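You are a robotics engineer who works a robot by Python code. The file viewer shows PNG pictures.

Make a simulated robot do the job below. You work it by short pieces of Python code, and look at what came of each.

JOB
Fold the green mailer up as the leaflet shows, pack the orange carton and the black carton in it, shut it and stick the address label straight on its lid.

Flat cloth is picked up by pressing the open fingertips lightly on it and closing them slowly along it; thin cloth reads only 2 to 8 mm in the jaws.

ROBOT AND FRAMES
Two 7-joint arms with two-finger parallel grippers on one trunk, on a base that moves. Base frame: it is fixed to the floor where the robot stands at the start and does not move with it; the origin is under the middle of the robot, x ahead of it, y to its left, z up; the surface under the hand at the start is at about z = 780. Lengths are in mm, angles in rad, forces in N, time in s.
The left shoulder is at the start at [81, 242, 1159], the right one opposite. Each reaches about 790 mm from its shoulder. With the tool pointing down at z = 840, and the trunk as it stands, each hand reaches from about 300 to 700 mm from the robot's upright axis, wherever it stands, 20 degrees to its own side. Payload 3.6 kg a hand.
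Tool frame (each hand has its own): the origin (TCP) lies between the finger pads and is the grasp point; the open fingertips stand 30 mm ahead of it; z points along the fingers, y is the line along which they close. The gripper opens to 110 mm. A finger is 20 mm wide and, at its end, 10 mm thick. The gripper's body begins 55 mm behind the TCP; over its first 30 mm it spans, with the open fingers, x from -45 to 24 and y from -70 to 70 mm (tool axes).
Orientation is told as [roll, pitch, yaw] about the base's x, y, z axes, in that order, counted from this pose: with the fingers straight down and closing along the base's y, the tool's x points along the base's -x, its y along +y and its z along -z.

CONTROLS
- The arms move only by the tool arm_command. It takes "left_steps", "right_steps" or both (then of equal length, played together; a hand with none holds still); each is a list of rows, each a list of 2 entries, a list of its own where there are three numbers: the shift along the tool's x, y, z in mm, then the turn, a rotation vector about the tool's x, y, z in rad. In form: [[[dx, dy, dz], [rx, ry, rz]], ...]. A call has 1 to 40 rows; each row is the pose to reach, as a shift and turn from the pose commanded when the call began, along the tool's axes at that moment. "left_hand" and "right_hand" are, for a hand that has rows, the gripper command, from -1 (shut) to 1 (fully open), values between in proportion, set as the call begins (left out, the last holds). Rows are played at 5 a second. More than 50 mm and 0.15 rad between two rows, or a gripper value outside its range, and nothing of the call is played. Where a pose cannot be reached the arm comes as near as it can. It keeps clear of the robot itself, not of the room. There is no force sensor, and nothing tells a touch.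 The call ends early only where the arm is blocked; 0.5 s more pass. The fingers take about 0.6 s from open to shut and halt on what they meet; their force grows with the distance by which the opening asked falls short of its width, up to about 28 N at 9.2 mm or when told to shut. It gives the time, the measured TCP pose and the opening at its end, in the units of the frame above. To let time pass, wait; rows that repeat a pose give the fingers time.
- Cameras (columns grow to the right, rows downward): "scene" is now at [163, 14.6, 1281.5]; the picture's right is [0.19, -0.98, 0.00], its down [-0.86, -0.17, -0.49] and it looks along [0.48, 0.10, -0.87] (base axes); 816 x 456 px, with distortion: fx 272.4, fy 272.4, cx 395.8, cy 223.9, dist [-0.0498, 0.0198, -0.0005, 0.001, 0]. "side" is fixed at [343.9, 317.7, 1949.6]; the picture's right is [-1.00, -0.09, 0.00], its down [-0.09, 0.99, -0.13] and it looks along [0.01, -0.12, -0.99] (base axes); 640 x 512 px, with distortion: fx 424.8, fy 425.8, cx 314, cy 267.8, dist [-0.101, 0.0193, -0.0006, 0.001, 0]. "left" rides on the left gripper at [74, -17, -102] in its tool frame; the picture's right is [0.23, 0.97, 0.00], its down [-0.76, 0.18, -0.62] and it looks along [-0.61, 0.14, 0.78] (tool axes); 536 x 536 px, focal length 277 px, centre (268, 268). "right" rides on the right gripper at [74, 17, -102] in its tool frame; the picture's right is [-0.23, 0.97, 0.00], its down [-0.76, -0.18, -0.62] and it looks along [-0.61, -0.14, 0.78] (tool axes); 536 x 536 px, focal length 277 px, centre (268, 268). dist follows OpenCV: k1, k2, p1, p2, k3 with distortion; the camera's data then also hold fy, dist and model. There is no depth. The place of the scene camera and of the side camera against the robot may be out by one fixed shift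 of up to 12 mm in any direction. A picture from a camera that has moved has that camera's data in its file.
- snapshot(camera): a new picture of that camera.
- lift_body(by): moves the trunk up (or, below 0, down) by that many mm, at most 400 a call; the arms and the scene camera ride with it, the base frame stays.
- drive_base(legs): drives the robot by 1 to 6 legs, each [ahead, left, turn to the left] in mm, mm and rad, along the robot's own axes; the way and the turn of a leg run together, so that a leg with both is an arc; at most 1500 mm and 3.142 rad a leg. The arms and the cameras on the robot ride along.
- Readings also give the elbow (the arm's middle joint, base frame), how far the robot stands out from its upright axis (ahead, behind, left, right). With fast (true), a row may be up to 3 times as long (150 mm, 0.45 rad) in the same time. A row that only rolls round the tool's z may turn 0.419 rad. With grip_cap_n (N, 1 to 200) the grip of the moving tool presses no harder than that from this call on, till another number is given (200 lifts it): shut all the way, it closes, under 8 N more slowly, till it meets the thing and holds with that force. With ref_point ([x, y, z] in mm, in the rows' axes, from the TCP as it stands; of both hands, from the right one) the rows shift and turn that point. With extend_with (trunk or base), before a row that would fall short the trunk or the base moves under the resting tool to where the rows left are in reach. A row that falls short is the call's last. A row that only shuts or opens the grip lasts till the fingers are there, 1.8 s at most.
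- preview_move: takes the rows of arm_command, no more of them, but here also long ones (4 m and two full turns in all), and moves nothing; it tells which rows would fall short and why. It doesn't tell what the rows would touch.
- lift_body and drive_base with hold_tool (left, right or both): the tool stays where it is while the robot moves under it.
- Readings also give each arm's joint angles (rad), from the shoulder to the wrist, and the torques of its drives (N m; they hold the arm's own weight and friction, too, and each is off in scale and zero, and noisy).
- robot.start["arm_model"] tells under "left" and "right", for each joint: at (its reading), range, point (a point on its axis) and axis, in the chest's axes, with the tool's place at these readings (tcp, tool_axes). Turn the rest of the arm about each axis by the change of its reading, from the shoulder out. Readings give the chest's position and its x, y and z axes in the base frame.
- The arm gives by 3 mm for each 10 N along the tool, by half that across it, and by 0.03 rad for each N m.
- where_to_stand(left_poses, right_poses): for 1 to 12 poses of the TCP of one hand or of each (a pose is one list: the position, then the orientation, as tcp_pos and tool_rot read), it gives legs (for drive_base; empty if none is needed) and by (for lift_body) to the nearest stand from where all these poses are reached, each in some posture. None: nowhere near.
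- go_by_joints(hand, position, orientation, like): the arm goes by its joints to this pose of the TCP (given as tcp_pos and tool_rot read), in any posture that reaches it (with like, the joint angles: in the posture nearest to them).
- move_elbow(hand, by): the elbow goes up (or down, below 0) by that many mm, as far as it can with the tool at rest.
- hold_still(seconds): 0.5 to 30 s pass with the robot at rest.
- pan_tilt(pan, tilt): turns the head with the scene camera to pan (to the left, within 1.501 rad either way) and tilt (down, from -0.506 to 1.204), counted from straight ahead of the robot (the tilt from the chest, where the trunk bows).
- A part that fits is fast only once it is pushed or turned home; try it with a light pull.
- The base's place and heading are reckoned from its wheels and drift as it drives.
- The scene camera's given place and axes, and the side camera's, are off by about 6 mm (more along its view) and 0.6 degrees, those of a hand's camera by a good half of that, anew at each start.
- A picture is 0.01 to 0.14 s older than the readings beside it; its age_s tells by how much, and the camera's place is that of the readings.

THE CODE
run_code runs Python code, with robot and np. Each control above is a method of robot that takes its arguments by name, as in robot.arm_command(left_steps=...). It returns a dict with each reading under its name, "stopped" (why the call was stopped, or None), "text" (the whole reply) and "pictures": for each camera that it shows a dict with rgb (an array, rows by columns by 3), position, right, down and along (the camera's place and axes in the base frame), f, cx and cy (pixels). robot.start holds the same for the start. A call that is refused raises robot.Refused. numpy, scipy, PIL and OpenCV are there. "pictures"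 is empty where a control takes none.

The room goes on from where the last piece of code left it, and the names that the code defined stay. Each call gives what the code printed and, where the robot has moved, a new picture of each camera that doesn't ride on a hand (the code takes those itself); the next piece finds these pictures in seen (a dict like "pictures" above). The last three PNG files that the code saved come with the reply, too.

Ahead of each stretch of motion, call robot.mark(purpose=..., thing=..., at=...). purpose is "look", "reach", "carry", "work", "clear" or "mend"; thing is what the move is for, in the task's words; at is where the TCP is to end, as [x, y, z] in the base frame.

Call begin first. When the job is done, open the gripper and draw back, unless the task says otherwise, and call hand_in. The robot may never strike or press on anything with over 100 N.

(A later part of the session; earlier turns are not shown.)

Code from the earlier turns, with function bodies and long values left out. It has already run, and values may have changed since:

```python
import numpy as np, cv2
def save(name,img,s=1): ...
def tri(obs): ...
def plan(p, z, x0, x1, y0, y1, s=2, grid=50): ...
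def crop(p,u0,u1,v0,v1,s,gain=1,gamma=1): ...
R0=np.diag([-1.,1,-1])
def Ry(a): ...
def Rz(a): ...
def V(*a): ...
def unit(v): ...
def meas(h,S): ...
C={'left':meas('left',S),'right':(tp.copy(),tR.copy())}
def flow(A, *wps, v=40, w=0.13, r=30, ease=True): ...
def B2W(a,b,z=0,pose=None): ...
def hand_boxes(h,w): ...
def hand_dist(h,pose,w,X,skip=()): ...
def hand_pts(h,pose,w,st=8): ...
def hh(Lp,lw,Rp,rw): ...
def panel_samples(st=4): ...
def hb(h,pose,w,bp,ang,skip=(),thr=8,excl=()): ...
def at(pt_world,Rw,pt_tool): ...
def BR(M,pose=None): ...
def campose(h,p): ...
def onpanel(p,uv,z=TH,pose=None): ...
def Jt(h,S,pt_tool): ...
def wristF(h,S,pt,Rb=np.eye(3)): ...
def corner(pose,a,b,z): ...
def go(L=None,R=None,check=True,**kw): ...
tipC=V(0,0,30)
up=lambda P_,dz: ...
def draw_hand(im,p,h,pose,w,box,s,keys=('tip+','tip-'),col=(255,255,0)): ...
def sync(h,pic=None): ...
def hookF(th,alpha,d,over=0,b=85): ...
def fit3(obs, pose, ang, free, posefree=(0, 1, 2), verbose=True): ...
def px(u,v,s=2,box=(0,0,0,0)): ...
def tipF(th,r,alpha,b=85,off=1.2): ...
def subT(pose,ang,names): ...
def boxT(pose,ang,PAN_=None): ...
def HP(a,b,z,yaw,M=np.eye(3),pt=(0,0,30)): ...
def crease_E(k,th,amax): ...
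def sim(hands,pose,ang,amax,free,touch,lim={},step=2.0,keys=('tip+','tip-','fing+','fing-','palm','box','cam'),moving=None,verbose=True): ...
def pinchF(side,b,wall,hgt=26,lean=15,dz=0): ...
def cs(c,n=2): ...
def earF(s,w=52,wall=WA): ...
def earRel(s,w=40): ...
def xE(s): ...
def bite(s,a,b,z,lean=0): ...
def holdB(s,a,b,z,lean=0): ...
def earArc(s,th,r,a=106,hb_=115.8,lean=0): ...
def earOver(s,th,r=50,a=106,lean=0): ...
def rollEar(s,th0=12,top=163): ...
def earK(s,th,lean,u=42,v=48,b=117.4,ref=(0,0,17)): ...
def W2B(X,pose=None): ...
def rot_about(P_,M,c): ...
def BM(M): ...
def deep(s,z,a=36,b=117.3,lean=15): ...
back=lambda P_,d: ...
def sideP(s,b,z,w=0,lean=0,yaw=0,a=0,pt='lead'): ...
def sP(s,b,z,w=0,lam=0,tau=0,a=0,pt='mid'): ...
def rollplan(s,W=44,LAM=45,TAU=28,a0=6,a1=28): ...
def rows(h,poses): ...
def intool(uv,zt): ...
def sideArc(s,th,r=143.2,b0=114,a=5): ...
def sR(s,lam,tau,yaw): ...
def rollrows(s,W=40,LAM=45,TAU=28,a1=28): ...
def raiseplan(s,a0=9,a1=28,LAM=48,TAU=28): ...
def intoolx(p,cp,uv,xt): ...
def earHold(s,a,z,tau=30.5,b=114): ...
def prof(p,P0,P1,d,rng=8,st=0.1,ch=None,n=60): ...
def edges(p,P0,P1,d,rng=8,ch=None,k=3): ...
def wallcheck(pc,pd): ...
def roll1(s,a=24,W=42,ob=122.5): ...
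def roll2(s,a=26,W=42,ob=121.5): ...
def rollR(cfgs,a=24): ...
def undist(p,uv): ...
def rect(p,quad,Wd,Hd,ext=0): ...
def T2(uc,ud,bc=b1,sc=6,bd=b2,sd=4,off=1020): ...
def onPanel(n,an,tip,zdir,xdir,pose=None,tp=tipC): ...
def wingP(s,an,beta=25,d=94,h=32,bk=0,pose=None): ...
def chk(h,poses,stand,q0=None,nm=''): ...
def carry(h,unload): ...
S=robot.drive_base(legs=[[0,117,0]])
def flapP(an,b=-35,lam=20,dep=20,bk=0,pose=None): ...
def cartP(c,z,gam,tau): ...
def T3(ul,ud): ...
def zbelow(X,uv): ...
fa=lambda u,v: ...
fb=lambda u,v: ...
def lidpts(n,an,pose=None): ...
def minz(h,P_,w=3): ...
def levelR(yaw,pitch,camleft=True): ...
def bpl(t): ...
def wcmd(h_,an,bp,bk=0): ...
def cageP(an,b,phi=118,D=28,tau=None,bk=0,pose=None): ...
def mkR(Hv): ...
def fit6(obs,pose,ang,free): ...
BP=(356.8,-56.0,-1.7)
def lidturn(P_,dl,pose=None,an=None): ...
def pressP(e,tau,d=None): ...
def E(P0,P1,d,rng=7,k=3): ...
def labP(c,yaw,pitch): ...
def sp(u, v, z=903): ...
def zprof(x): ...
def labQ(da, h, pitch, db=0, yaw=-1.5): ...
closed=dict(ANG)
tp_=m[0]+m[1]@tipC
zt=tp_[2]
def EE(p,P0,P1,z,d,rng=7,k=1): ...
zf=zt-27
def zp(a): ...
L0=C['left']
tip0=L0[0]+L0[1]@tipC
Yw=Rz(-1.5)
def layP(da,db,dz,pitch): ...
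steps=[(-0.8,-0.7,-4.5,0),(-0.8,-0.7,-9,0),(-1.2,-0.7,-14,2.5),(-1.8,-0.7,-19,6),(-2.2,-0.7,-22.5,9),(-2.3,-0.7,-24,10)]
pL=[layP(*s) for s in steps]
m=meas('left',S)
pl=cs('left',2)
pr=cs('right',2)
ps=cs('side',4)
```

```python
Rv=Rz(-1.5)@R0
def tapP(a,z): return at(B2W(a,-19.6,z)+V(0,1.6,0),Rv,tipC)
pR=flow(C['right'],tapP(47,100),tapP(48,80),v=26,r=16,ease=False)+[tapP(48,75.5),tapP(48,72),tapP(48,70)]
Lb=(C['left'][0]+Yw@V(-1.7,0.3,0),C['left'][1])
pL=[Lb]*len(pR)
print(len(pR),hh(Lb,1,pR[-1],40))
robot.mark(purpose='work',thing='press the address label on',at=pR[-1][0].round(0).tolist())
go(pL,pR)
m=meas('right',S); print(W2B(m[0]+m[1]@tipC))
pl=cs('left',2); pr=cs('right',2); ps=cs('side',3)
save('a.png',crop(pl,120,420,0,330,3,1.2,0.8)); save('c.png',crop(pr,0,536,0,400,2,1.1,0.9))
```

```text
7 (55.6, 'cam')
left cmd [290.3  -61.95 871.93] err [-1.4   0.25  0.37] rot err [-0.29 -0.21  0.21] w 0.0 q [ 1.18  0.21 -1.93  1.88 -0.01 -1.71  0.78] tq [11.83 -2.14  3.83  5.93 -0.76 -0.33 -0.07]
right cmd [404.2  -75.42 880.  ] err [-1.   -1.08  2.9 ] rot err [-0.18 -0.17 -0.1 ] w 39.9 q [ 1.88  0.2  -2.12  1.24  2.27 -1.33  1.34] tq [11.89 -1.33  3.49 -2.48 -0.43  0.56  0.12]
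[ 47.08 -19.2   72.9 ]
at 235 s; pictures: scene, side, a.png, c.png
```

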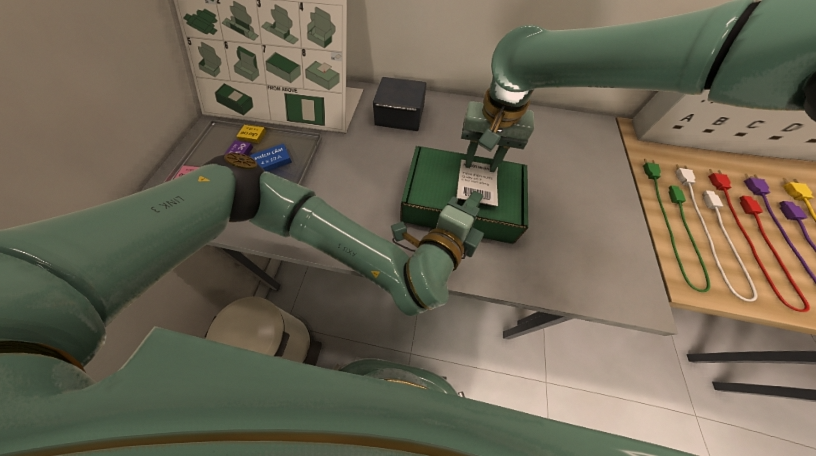

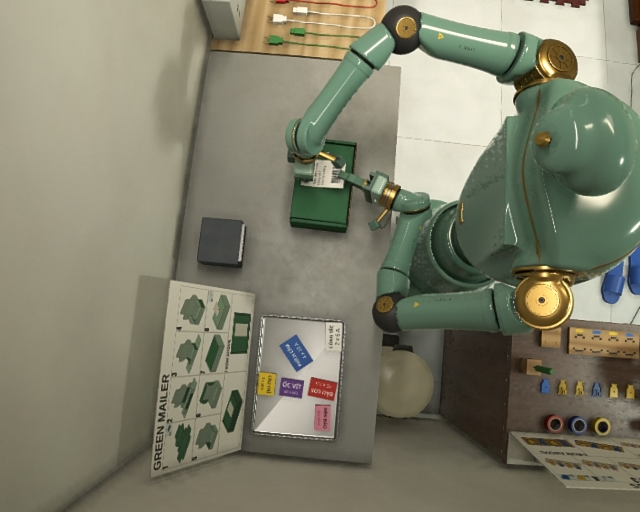

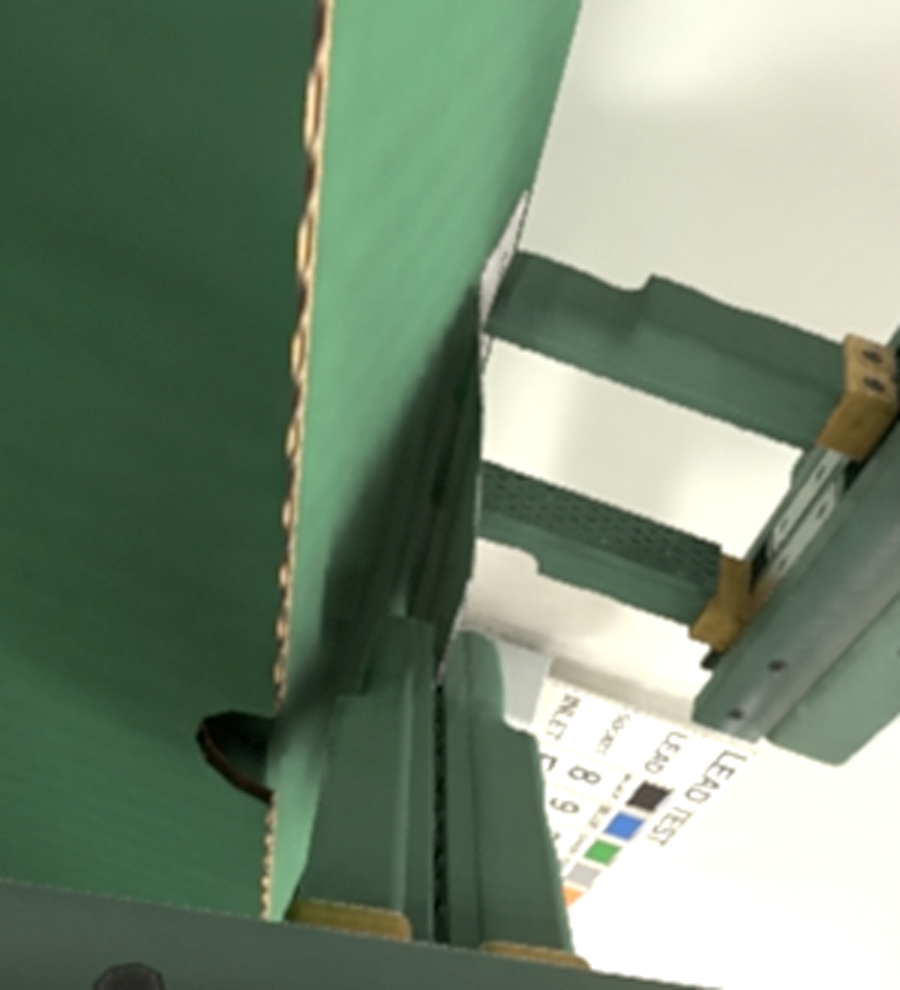

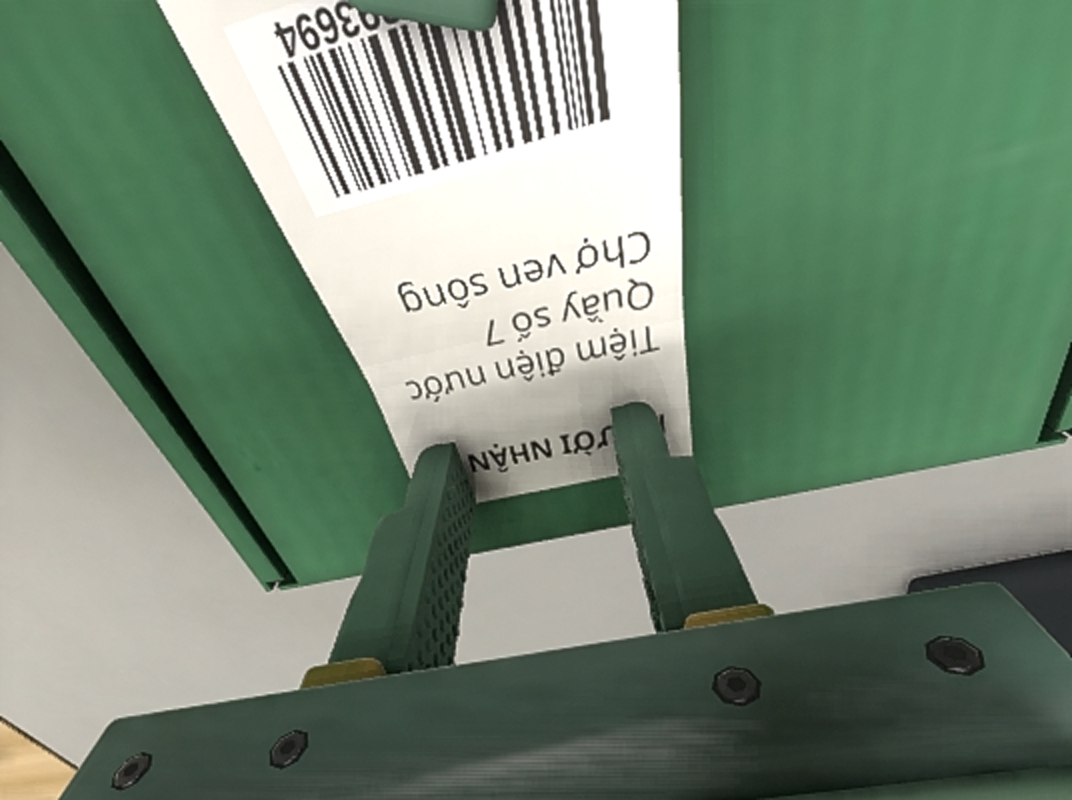

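```python
L0=C['left']; dirb=unit(Yw@V(-np.cos(np.radians(10)),0.2,np.sin(np.radians(10))))
o=lambda d:(L0[0]+dirb*d,L0[1])
Rest=at(B2W(10,215,150),levelR(-15,25),tipC)
pL=[up(L0,0.8),up(o(6),0.8),up(o(16),0.8)]+flow(up(o(16),0.8),up(o(30),1),(o(34)[0]+V(0,45,28),L0[1]),Rest,v=36,r=10)
for P_ in pL: print(W2B(P_[0]+P_[1]@tipC).round(0),hb('left',P_,7,BP,closed,thr=10),hh(P_,7,C['right'],40)[0])
robot.mark(purpose='clear',thing='address label',at=Rest[0].round(0).tolist())
go(pL,None,lw=7)
pr=cs('right',2); ps=cs('side',3); pc=cs('scene',2)
save('a.png',crop(pc,390,570,120,250,6,1.3,0.9)); save('c.png',crop(pr,0,536,0,400,2,1.1,0.9)); save('b.png',plan(ps,854,250,460,-200,90,s=4,grid=0))
```

```text
[-39. -18.  87.] [('F', 'fing-', 3.5), ('lid', 'tip-', -0.0), ('T', 'fing-', 1.6)] 55.1
[-45. -17.  88.] [('F', 'fing-', 3.5), ('lid', 'tip-', 0.9), ('T', 'fing-', 1.6)] 59.5
[-54. -15.  90.] [('F', 'fing-', 7.6), ('lid', 'tip-', 2.6), ('T', 'tip-', 6.2)] 67.3
[-70.   8. 105.] [] 74.5
[-70.  39. 121.] [] 60.7
[-55.  72. 127.] [] 67.3
[-40. 104. 132.] [] 82.7
[-25. 137. 137.] [] 97.2
[-11. 169. 142.] [] 121.1
[  4. 202. 148.] [] 150.1
[ 10. 215. 150.] [] 162.4
left cmd [346.91 165.65 942.68] err [-0.51 -0.95  0.82] rot err [ 0.02 -0.16  0.09] w 6.4 q [ 1.6   0.92 -1.94  2.3   0.32 -1.32  0.5 ] tq [12.85  0.45  4.77  2.35 -0.49 -0.46 -0.01]
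at 238 s; pictures: scene, side, a.png, c.png, b.png
```

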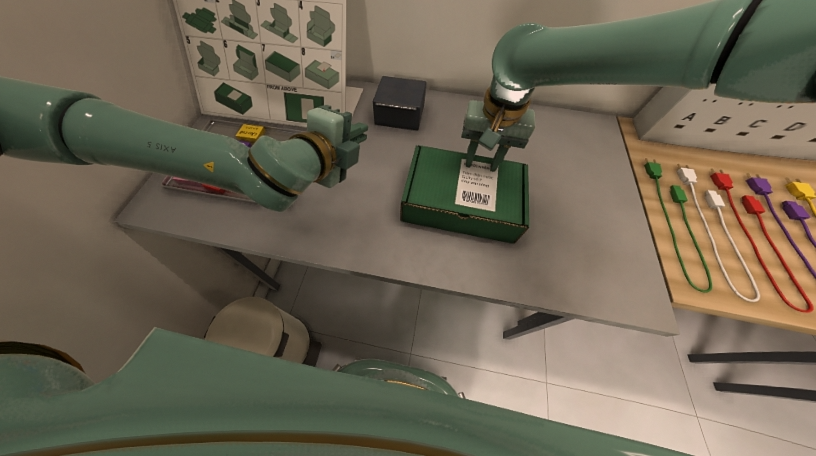

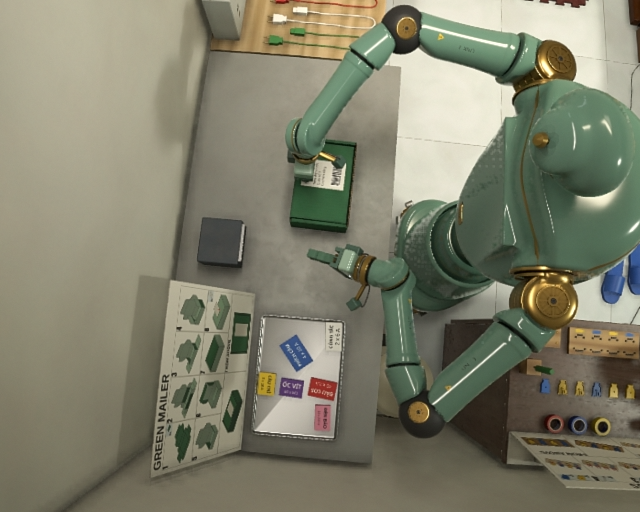

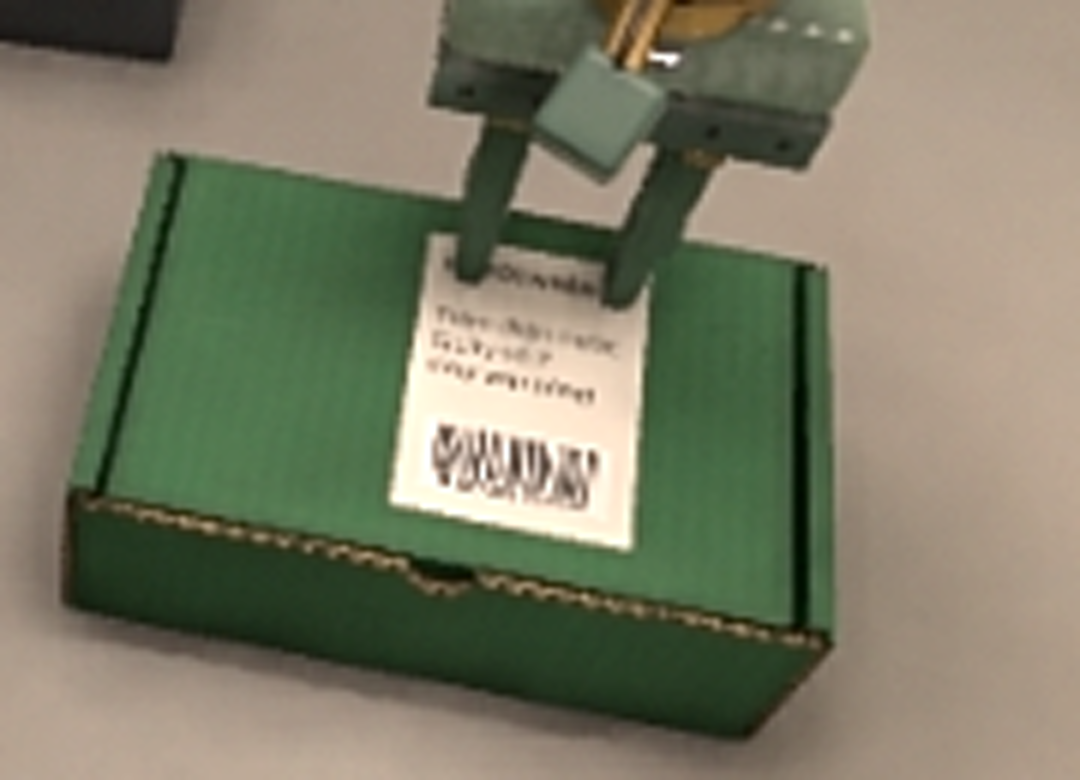

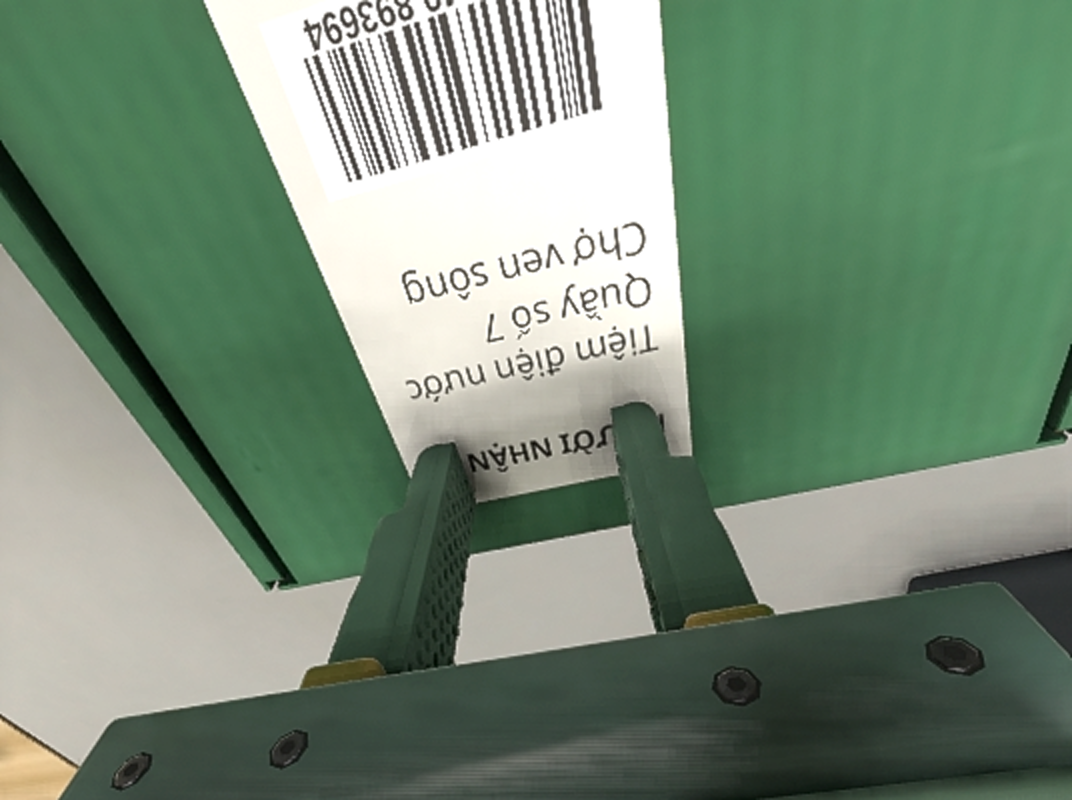

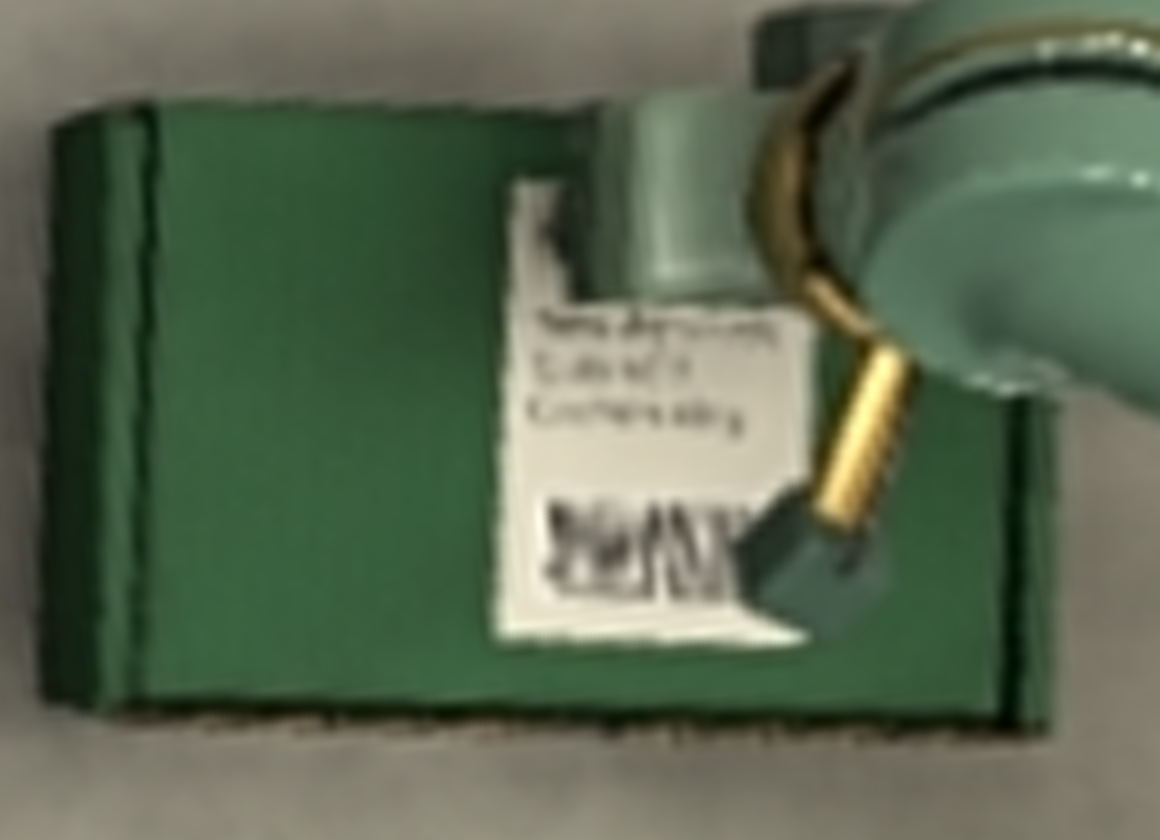

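```python
def zl(a): return 780+73.8+(a-72)*0.018
def line_b(p,b,a_s,rng=5,k=1): return [(0.5*(a0+a1),edges(p,B2W(a0,b,zl(a0)-780),B2W(a1,b,zl(a1)-780),Rz(BP[2])@V(0,1,0),rng,k=k)) for a0,a1 in a_s]
A_=((35,20),(10,-5),(-20,-35))
print('label left',line_b(pr,19,A_)); print('label right',line_b(pr,-57.5,A_)); print('gap right',line_b(pr,-108,((65,45),(30,10),(-5,-25)),6,2))
print('rear',[EE(pr,(76,b0),(76,b1),854,(1,0)) for b0,b1 in ((90,50),(-10,-30),(-80,-100))],'far',EE(pr,(58,-8),(58,-32),854,(1,0)))
print('side cam: left edge',line_b(ps,19,((50,25),(10,-15),(-25,-52))),'near',[EE(ps,(-56.5,b0),(-56.5,b1),852,(1,0)) for b0,b1 in ((15,-10),(-20,-45))])
print('side cam: left gap',line_b(ps,110,((65,25),(20,-20),(-25,-65)),6,2))
```

```text
label left [(27.5, [(0.2, -209.6)]), (2.5, [(0.1, -269.3)]), (-27.5, [(-0.1, -283.7)])]
label right [(27.5, [(1.6, 188.2)]), (2.5, [(1.8, 230.3)]), (-27.5, [(2.0, 256.8)])]
gap right [(55.0, [(-1.1, -57.7), (3.3, 82.7)]), (20.0, [(-1.6, -58.9), (3.6, 77.1)]), (-15.0, [(-2.2, -55.6), (4.0, 81.3)])]
rear [[(-1.9, 99.4)], [(-1.4, 131.1)], [(-0.9, 74.8)]] far [(-1.3, -122.4)]
side cam: left edge [(37.5, [(0.4, -29.6)]), (-2.5, [(0.9, -37.3)]), (-38.5, [(0.7, -34.3)])] near [[(0.1, 37.3)], [(0.1, 41.3)]]
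side cam: left gap [(45.0, [(-1.8, -17.3), (2.0, 16.9)]), (0.0, [(-2.0, -14.3), (1.9, 15.8)]), (-45.0, [(-2.6, -8.9), (1.8, 11.7)])]
at 238 s; pictures: none, as the robot has not moved
```

```python
zs=lambda a:72.9+(a-47)*0.024
pR=[]; a0=48
for a in (25,2,-21.5,-45):
    pR+=[tapP(a0,zs(a0)+6),tapP(0.5*(a0+a),zs(a)+9),tapP(a,zs(a)+4),tapP(a,zs(a)-3.0),tapP(a,zs(a)-3.4)]; a0=a
print(min(hh(C['left'],7,P_,40)[0] for P_ in pR))
robot.mark(purpose='work',thing='press the address label on',at=pR[-1][0].round(0).tolist())
go(None,pR)
m=meas('right',S); print(W2B(m[0]+m[1]@tipC))
pr=cs('right',2); pc=cs('scene',2); pl=cs('left',2)
save('a.png',crop(pc,390,570,120,250,6,1.3,0.9)); save('c.png',crop(pr,0,536,0,400,2,1.1,0.9)); save('b.png',crop(pl,0,536,0,400,2,1.1,0.9))
```

```text
144.5
right cmd [311.24 -72.66 877.29] err [-1.54 -1.34  2.21] rot err [-0.07 -0.34 -0.28] w 40.0 q [ 2.03  0.27 -2.23  1.72  2.1  -1.14  1.64] tq [11.27 -0.57  3.3  -0.51  0.3   0.    0.06]
[-46.37 -19.42  69.5 ]
at 243 s; pictures: scene, side, a.png, c.png, b.png
```

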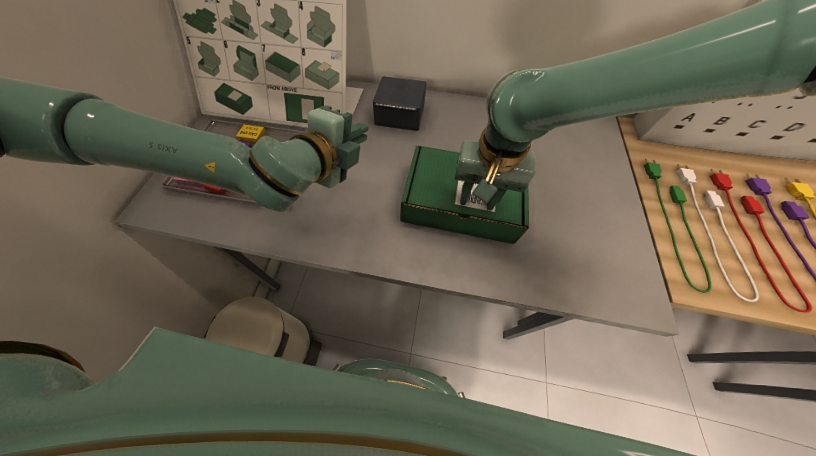

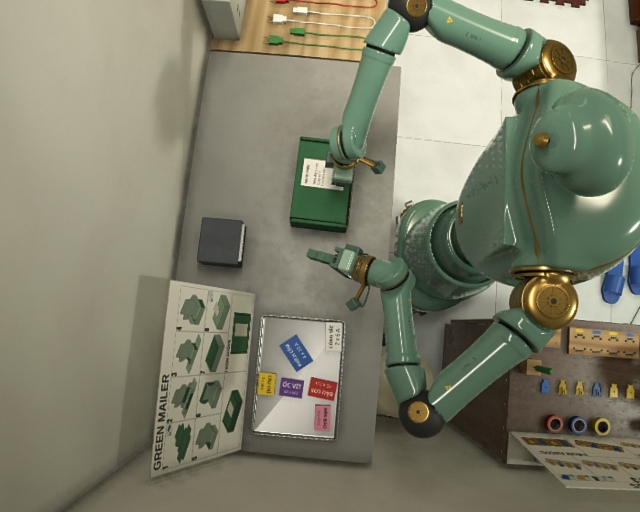

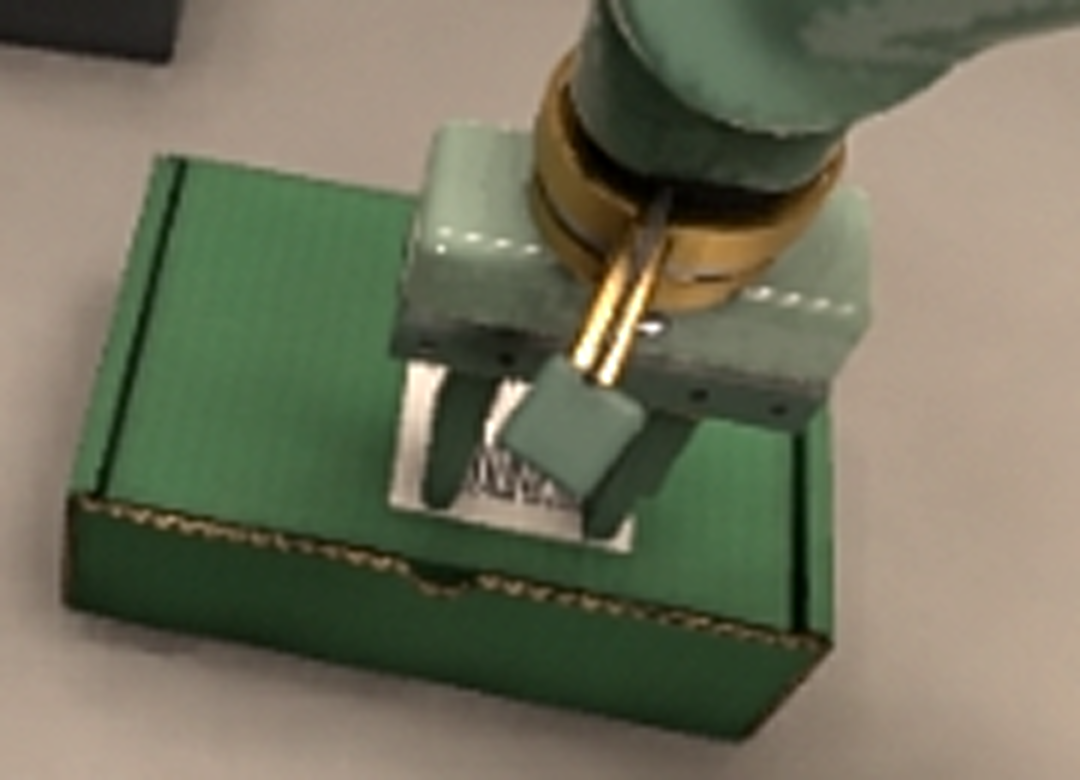

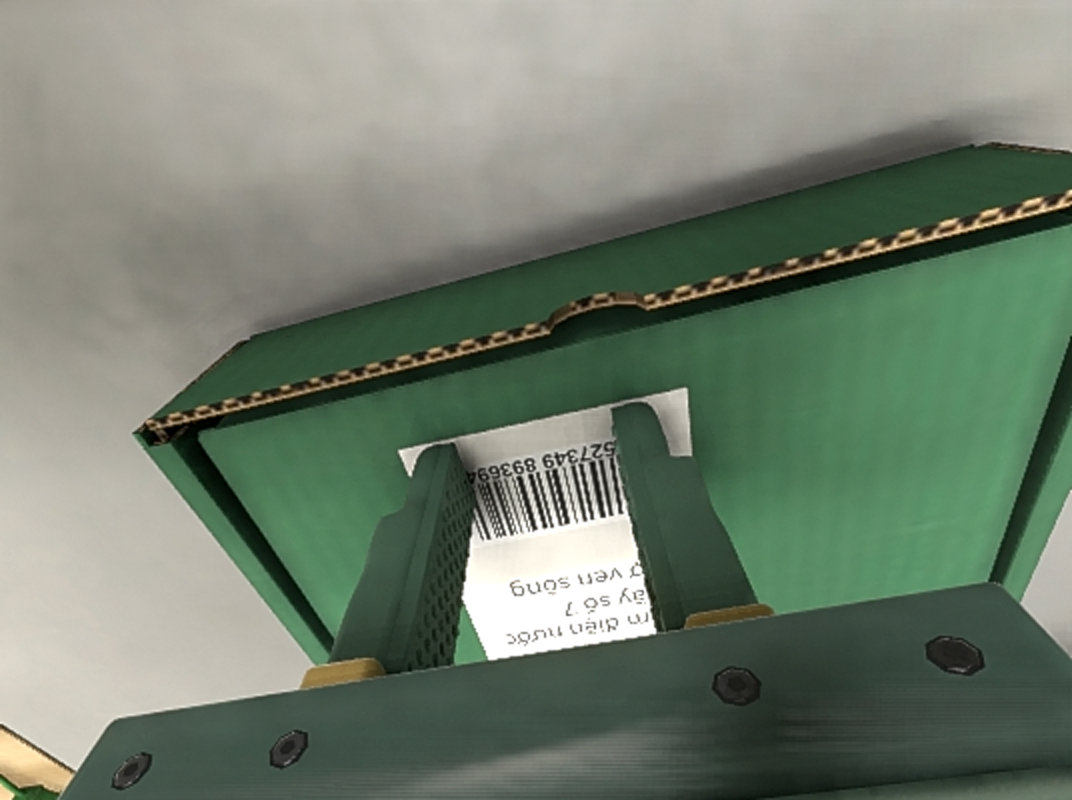

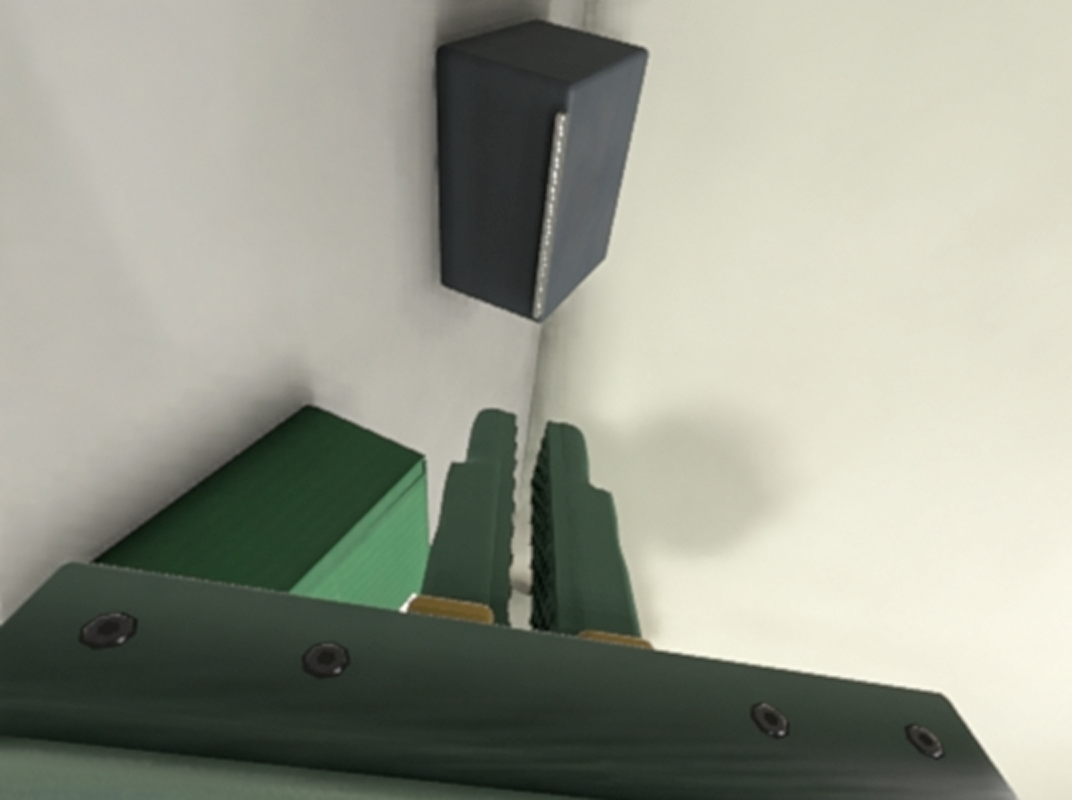

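```python
End=at(B2W(30,-190,200),Rv,tipC)
pR=[up(C['right'],7),up(C['right'],28)]+flow(up(C['right'],28),at(B2W(-25,-60,150),Rv,tipC),End,v=40,r=30)
robot.mark(purpose='clear',thing='green mailer',at=End[0].round(0).tolist())
go(None,pR[:2],quiet=True) if False else None
go([C['left']]*len(pR),pR,lw=80)
pr=cs('right',3); pc=cs('scene',3); pl=cs('left',2); ps=cs('side',4)
save('a.png',crop(pc,390,570,120,250,6,1.3,0.9)); save('b.png',crop(pr,0,536,0,400,2,1.1,0.9)); save('c.png',plan(ps,852,250,460,-200,90,s=4,grid=0))
```

```text
left cmd [346.91 165.65 942.68] err [-0.41 -0.05  1.92] rot err [-0.08 -0.07  0.15] w 79.8 q [ 1.59  0.92 -1.94  2.29  0.31 -1.31  0.5 ] tq [11.94  0.48  4.5   3.1  -0.53 -0.5   0.03]
right cmd [ 381.15 -246.81 1010.  ] err [ 0.75 -1.59 -1.3 ] rot err [-0.23 -0.05 -0.22] w 39.9 q [ 2.19  0.68 -2.13  1.55  2.4  -1.59  1.23] tq [15.74 -3.15  6.72 -2.71  0.02 -0.05  0.03]
at 246 s; pictures: scene, side, a.png, b.png, c.png
```

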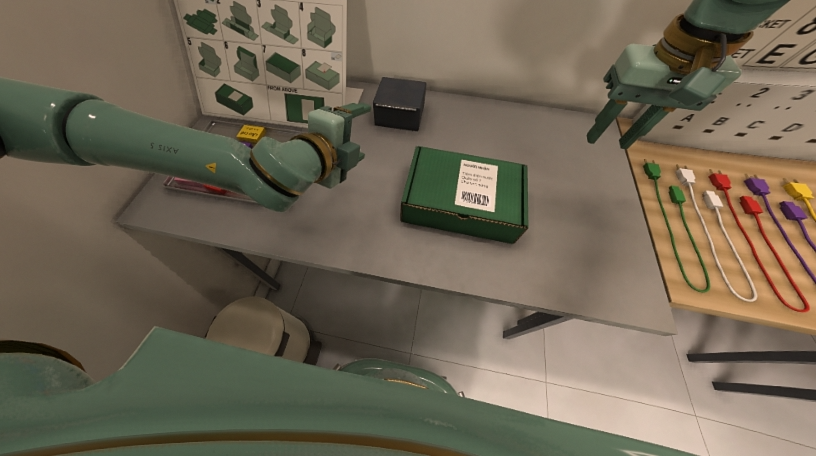

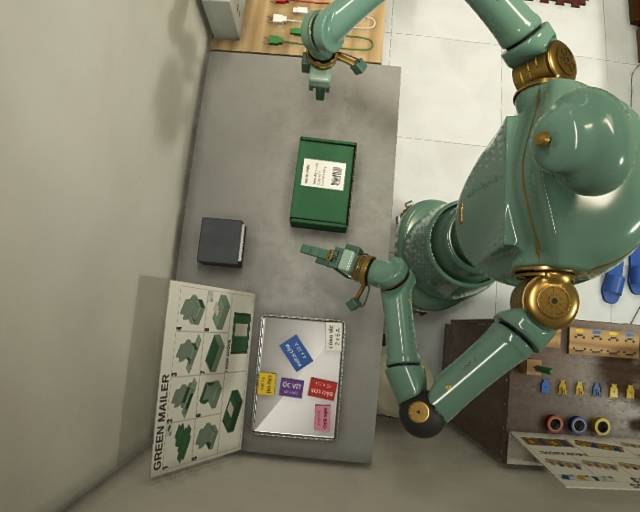

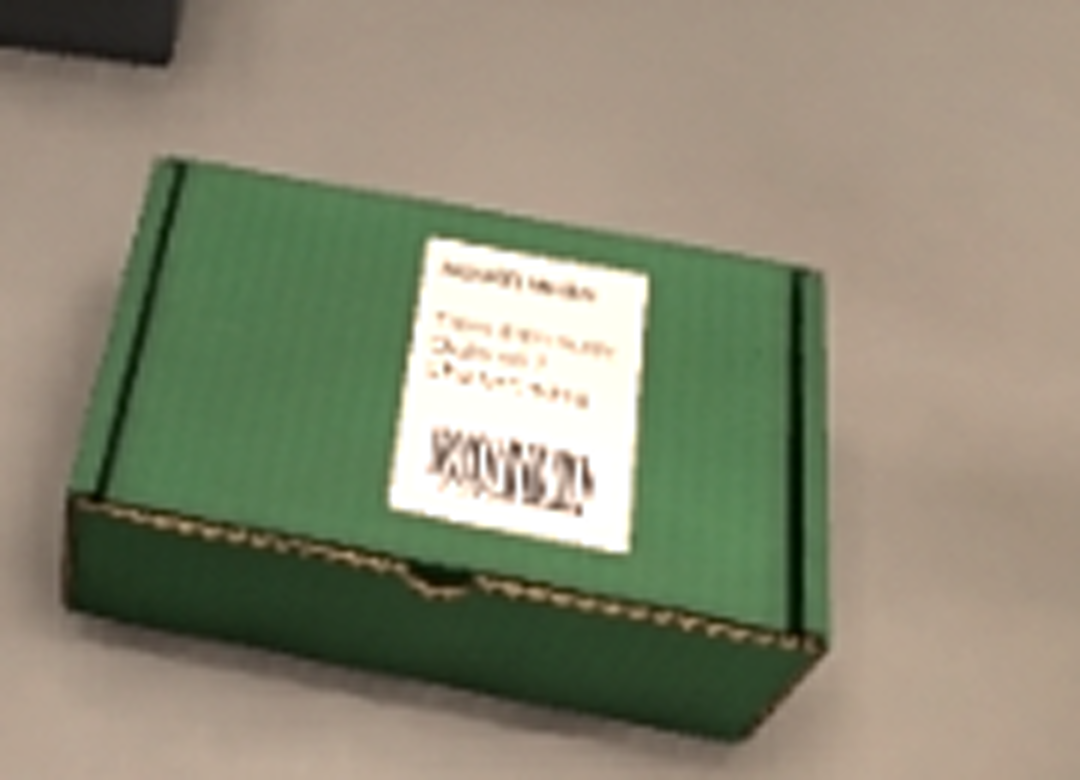

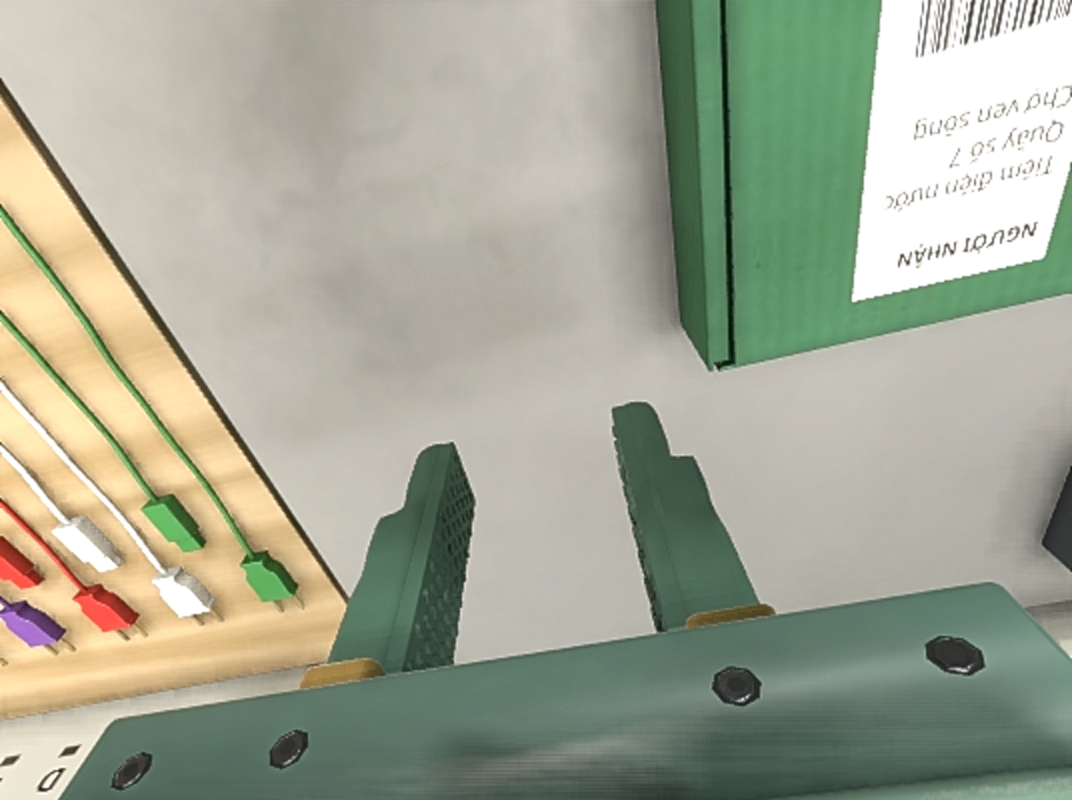

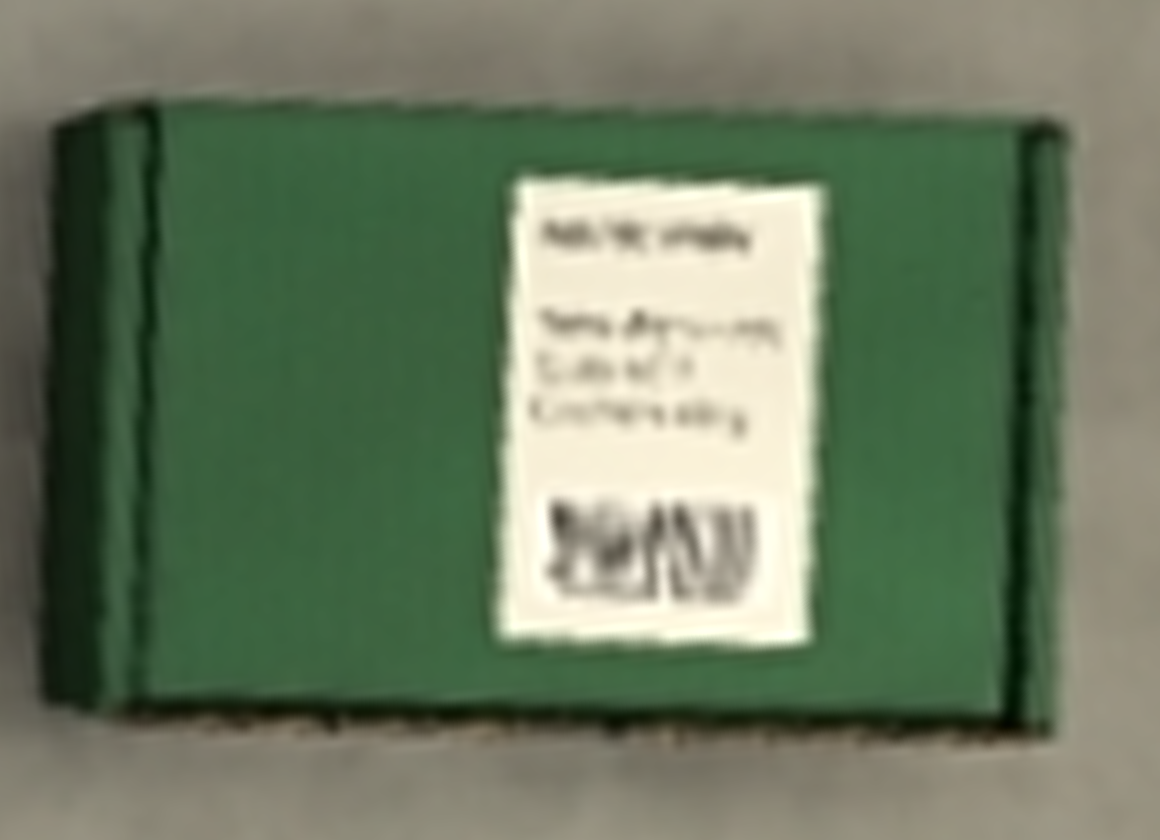

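```python
print('label L',line_b(ps,19,((50,25),(-25,-52))),'R',line_b(ps,-57.5,((50,25),(-25,-52))))
print('gap L',line_b(ps,110,((65,25),(-25,-65)),6,2),'R',line_b(ps,-109,((65,25),(-25,-65)),6,2))
print('far',[EE(ps,(57,b0),(57,b1),853,(1,0)) for b0,b1 in ((15,-10),(-28,-53))],'near',[EE(ps,(-57,b0),(-57,b1),851,(1,0)) for b0,b1 in ((15,-10),(-28,-53))])
print('rear',[EE(ps,(76,b0),(76,b1),854,(1,0)) for b0,b1 in ((100,50),(-50,-100))],'front',EE(ps,(-75,60),(-75,-60),850,(1,0),6,2))
s0=robot.start['pictures']['side']['rgb']
save('a.png',np.hstack([s0,ps['rgb']]),1.4)
c0=robot.start['pictures']['scene']
save('b.png',np.hstack([plan(c0,785,150,720,-800,-420,s=1.5,grid=100),plan(pc,785,150,720,-800,-420,s=1.5,grid=100)]))
```

```text
label L [(37.5, [(0.6, -48.6)]), (-38.5, [(0.8, -36.8)])] R [(37.5, [(0.6, 36.8)]), (-38.5, [(-0.0, 41.4)])]
gap L [(45.0, [(-1.8, -18.4), (2.0, 17.5)]), (-45.0, [(-2.6, -9.1), (1.8, 12.0)])] R [(45.0, [(-2.0, -13.7), (2.8, 14.6)]), (-45.0, [(-3.3, -17.6), (1.9, 20.5)])]
far [[(0.9, -46.0)], [(0.9, -52.7)]] near [[(0.5, 39.8)], [(0.5, 48.3)]]
rear [[(-0.1, 15.3)], [(0.8, 11.5)]] front [(-3.6, -18.0), (1.7, 16.0)]
at 246 s; pictures: a.png, b.png
```

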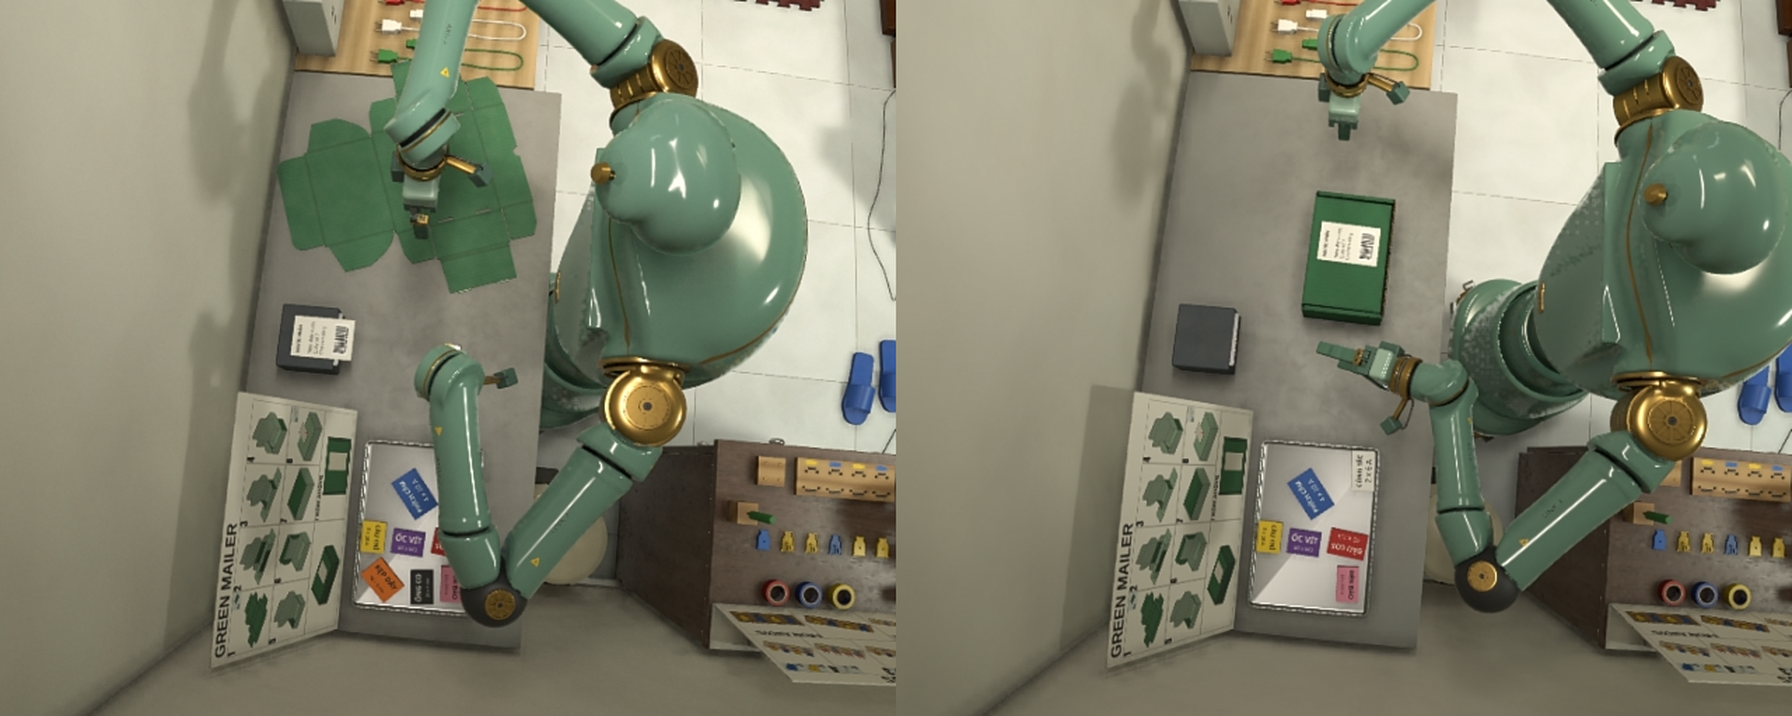

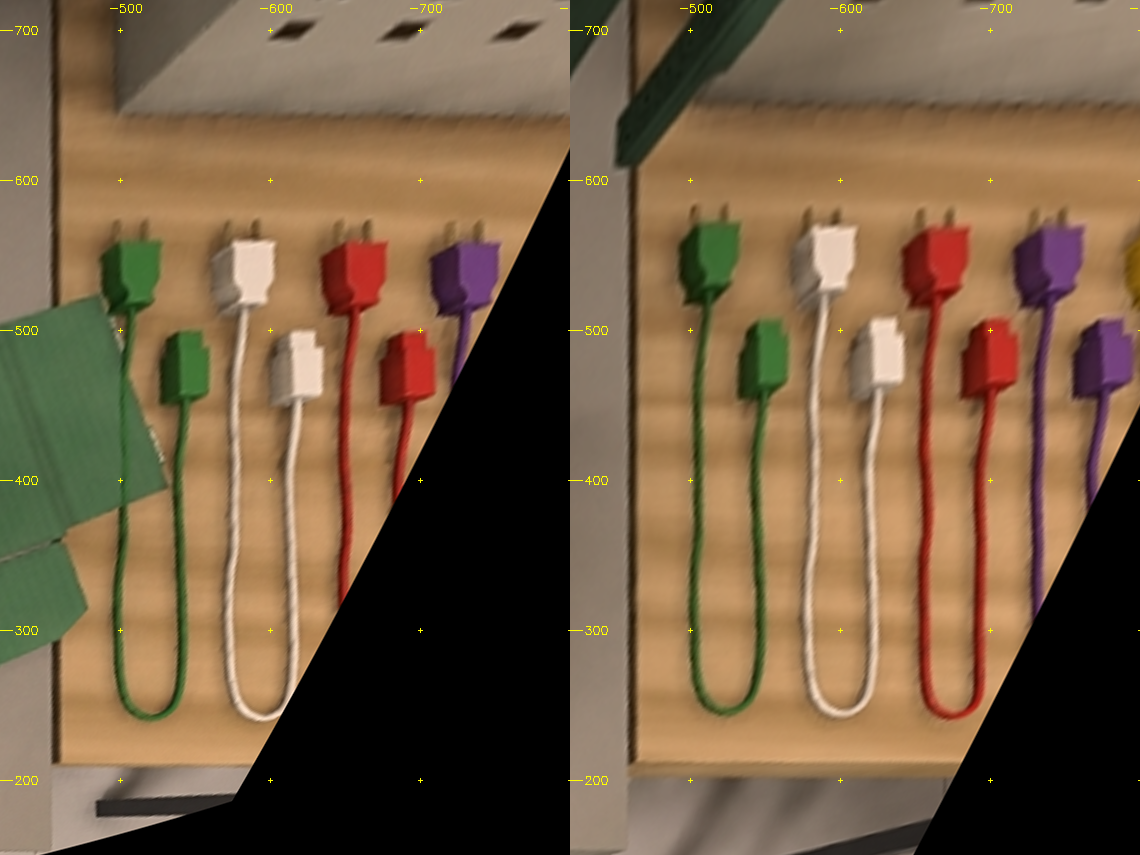

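Request:
hand_in()

```text
Handed in.
```

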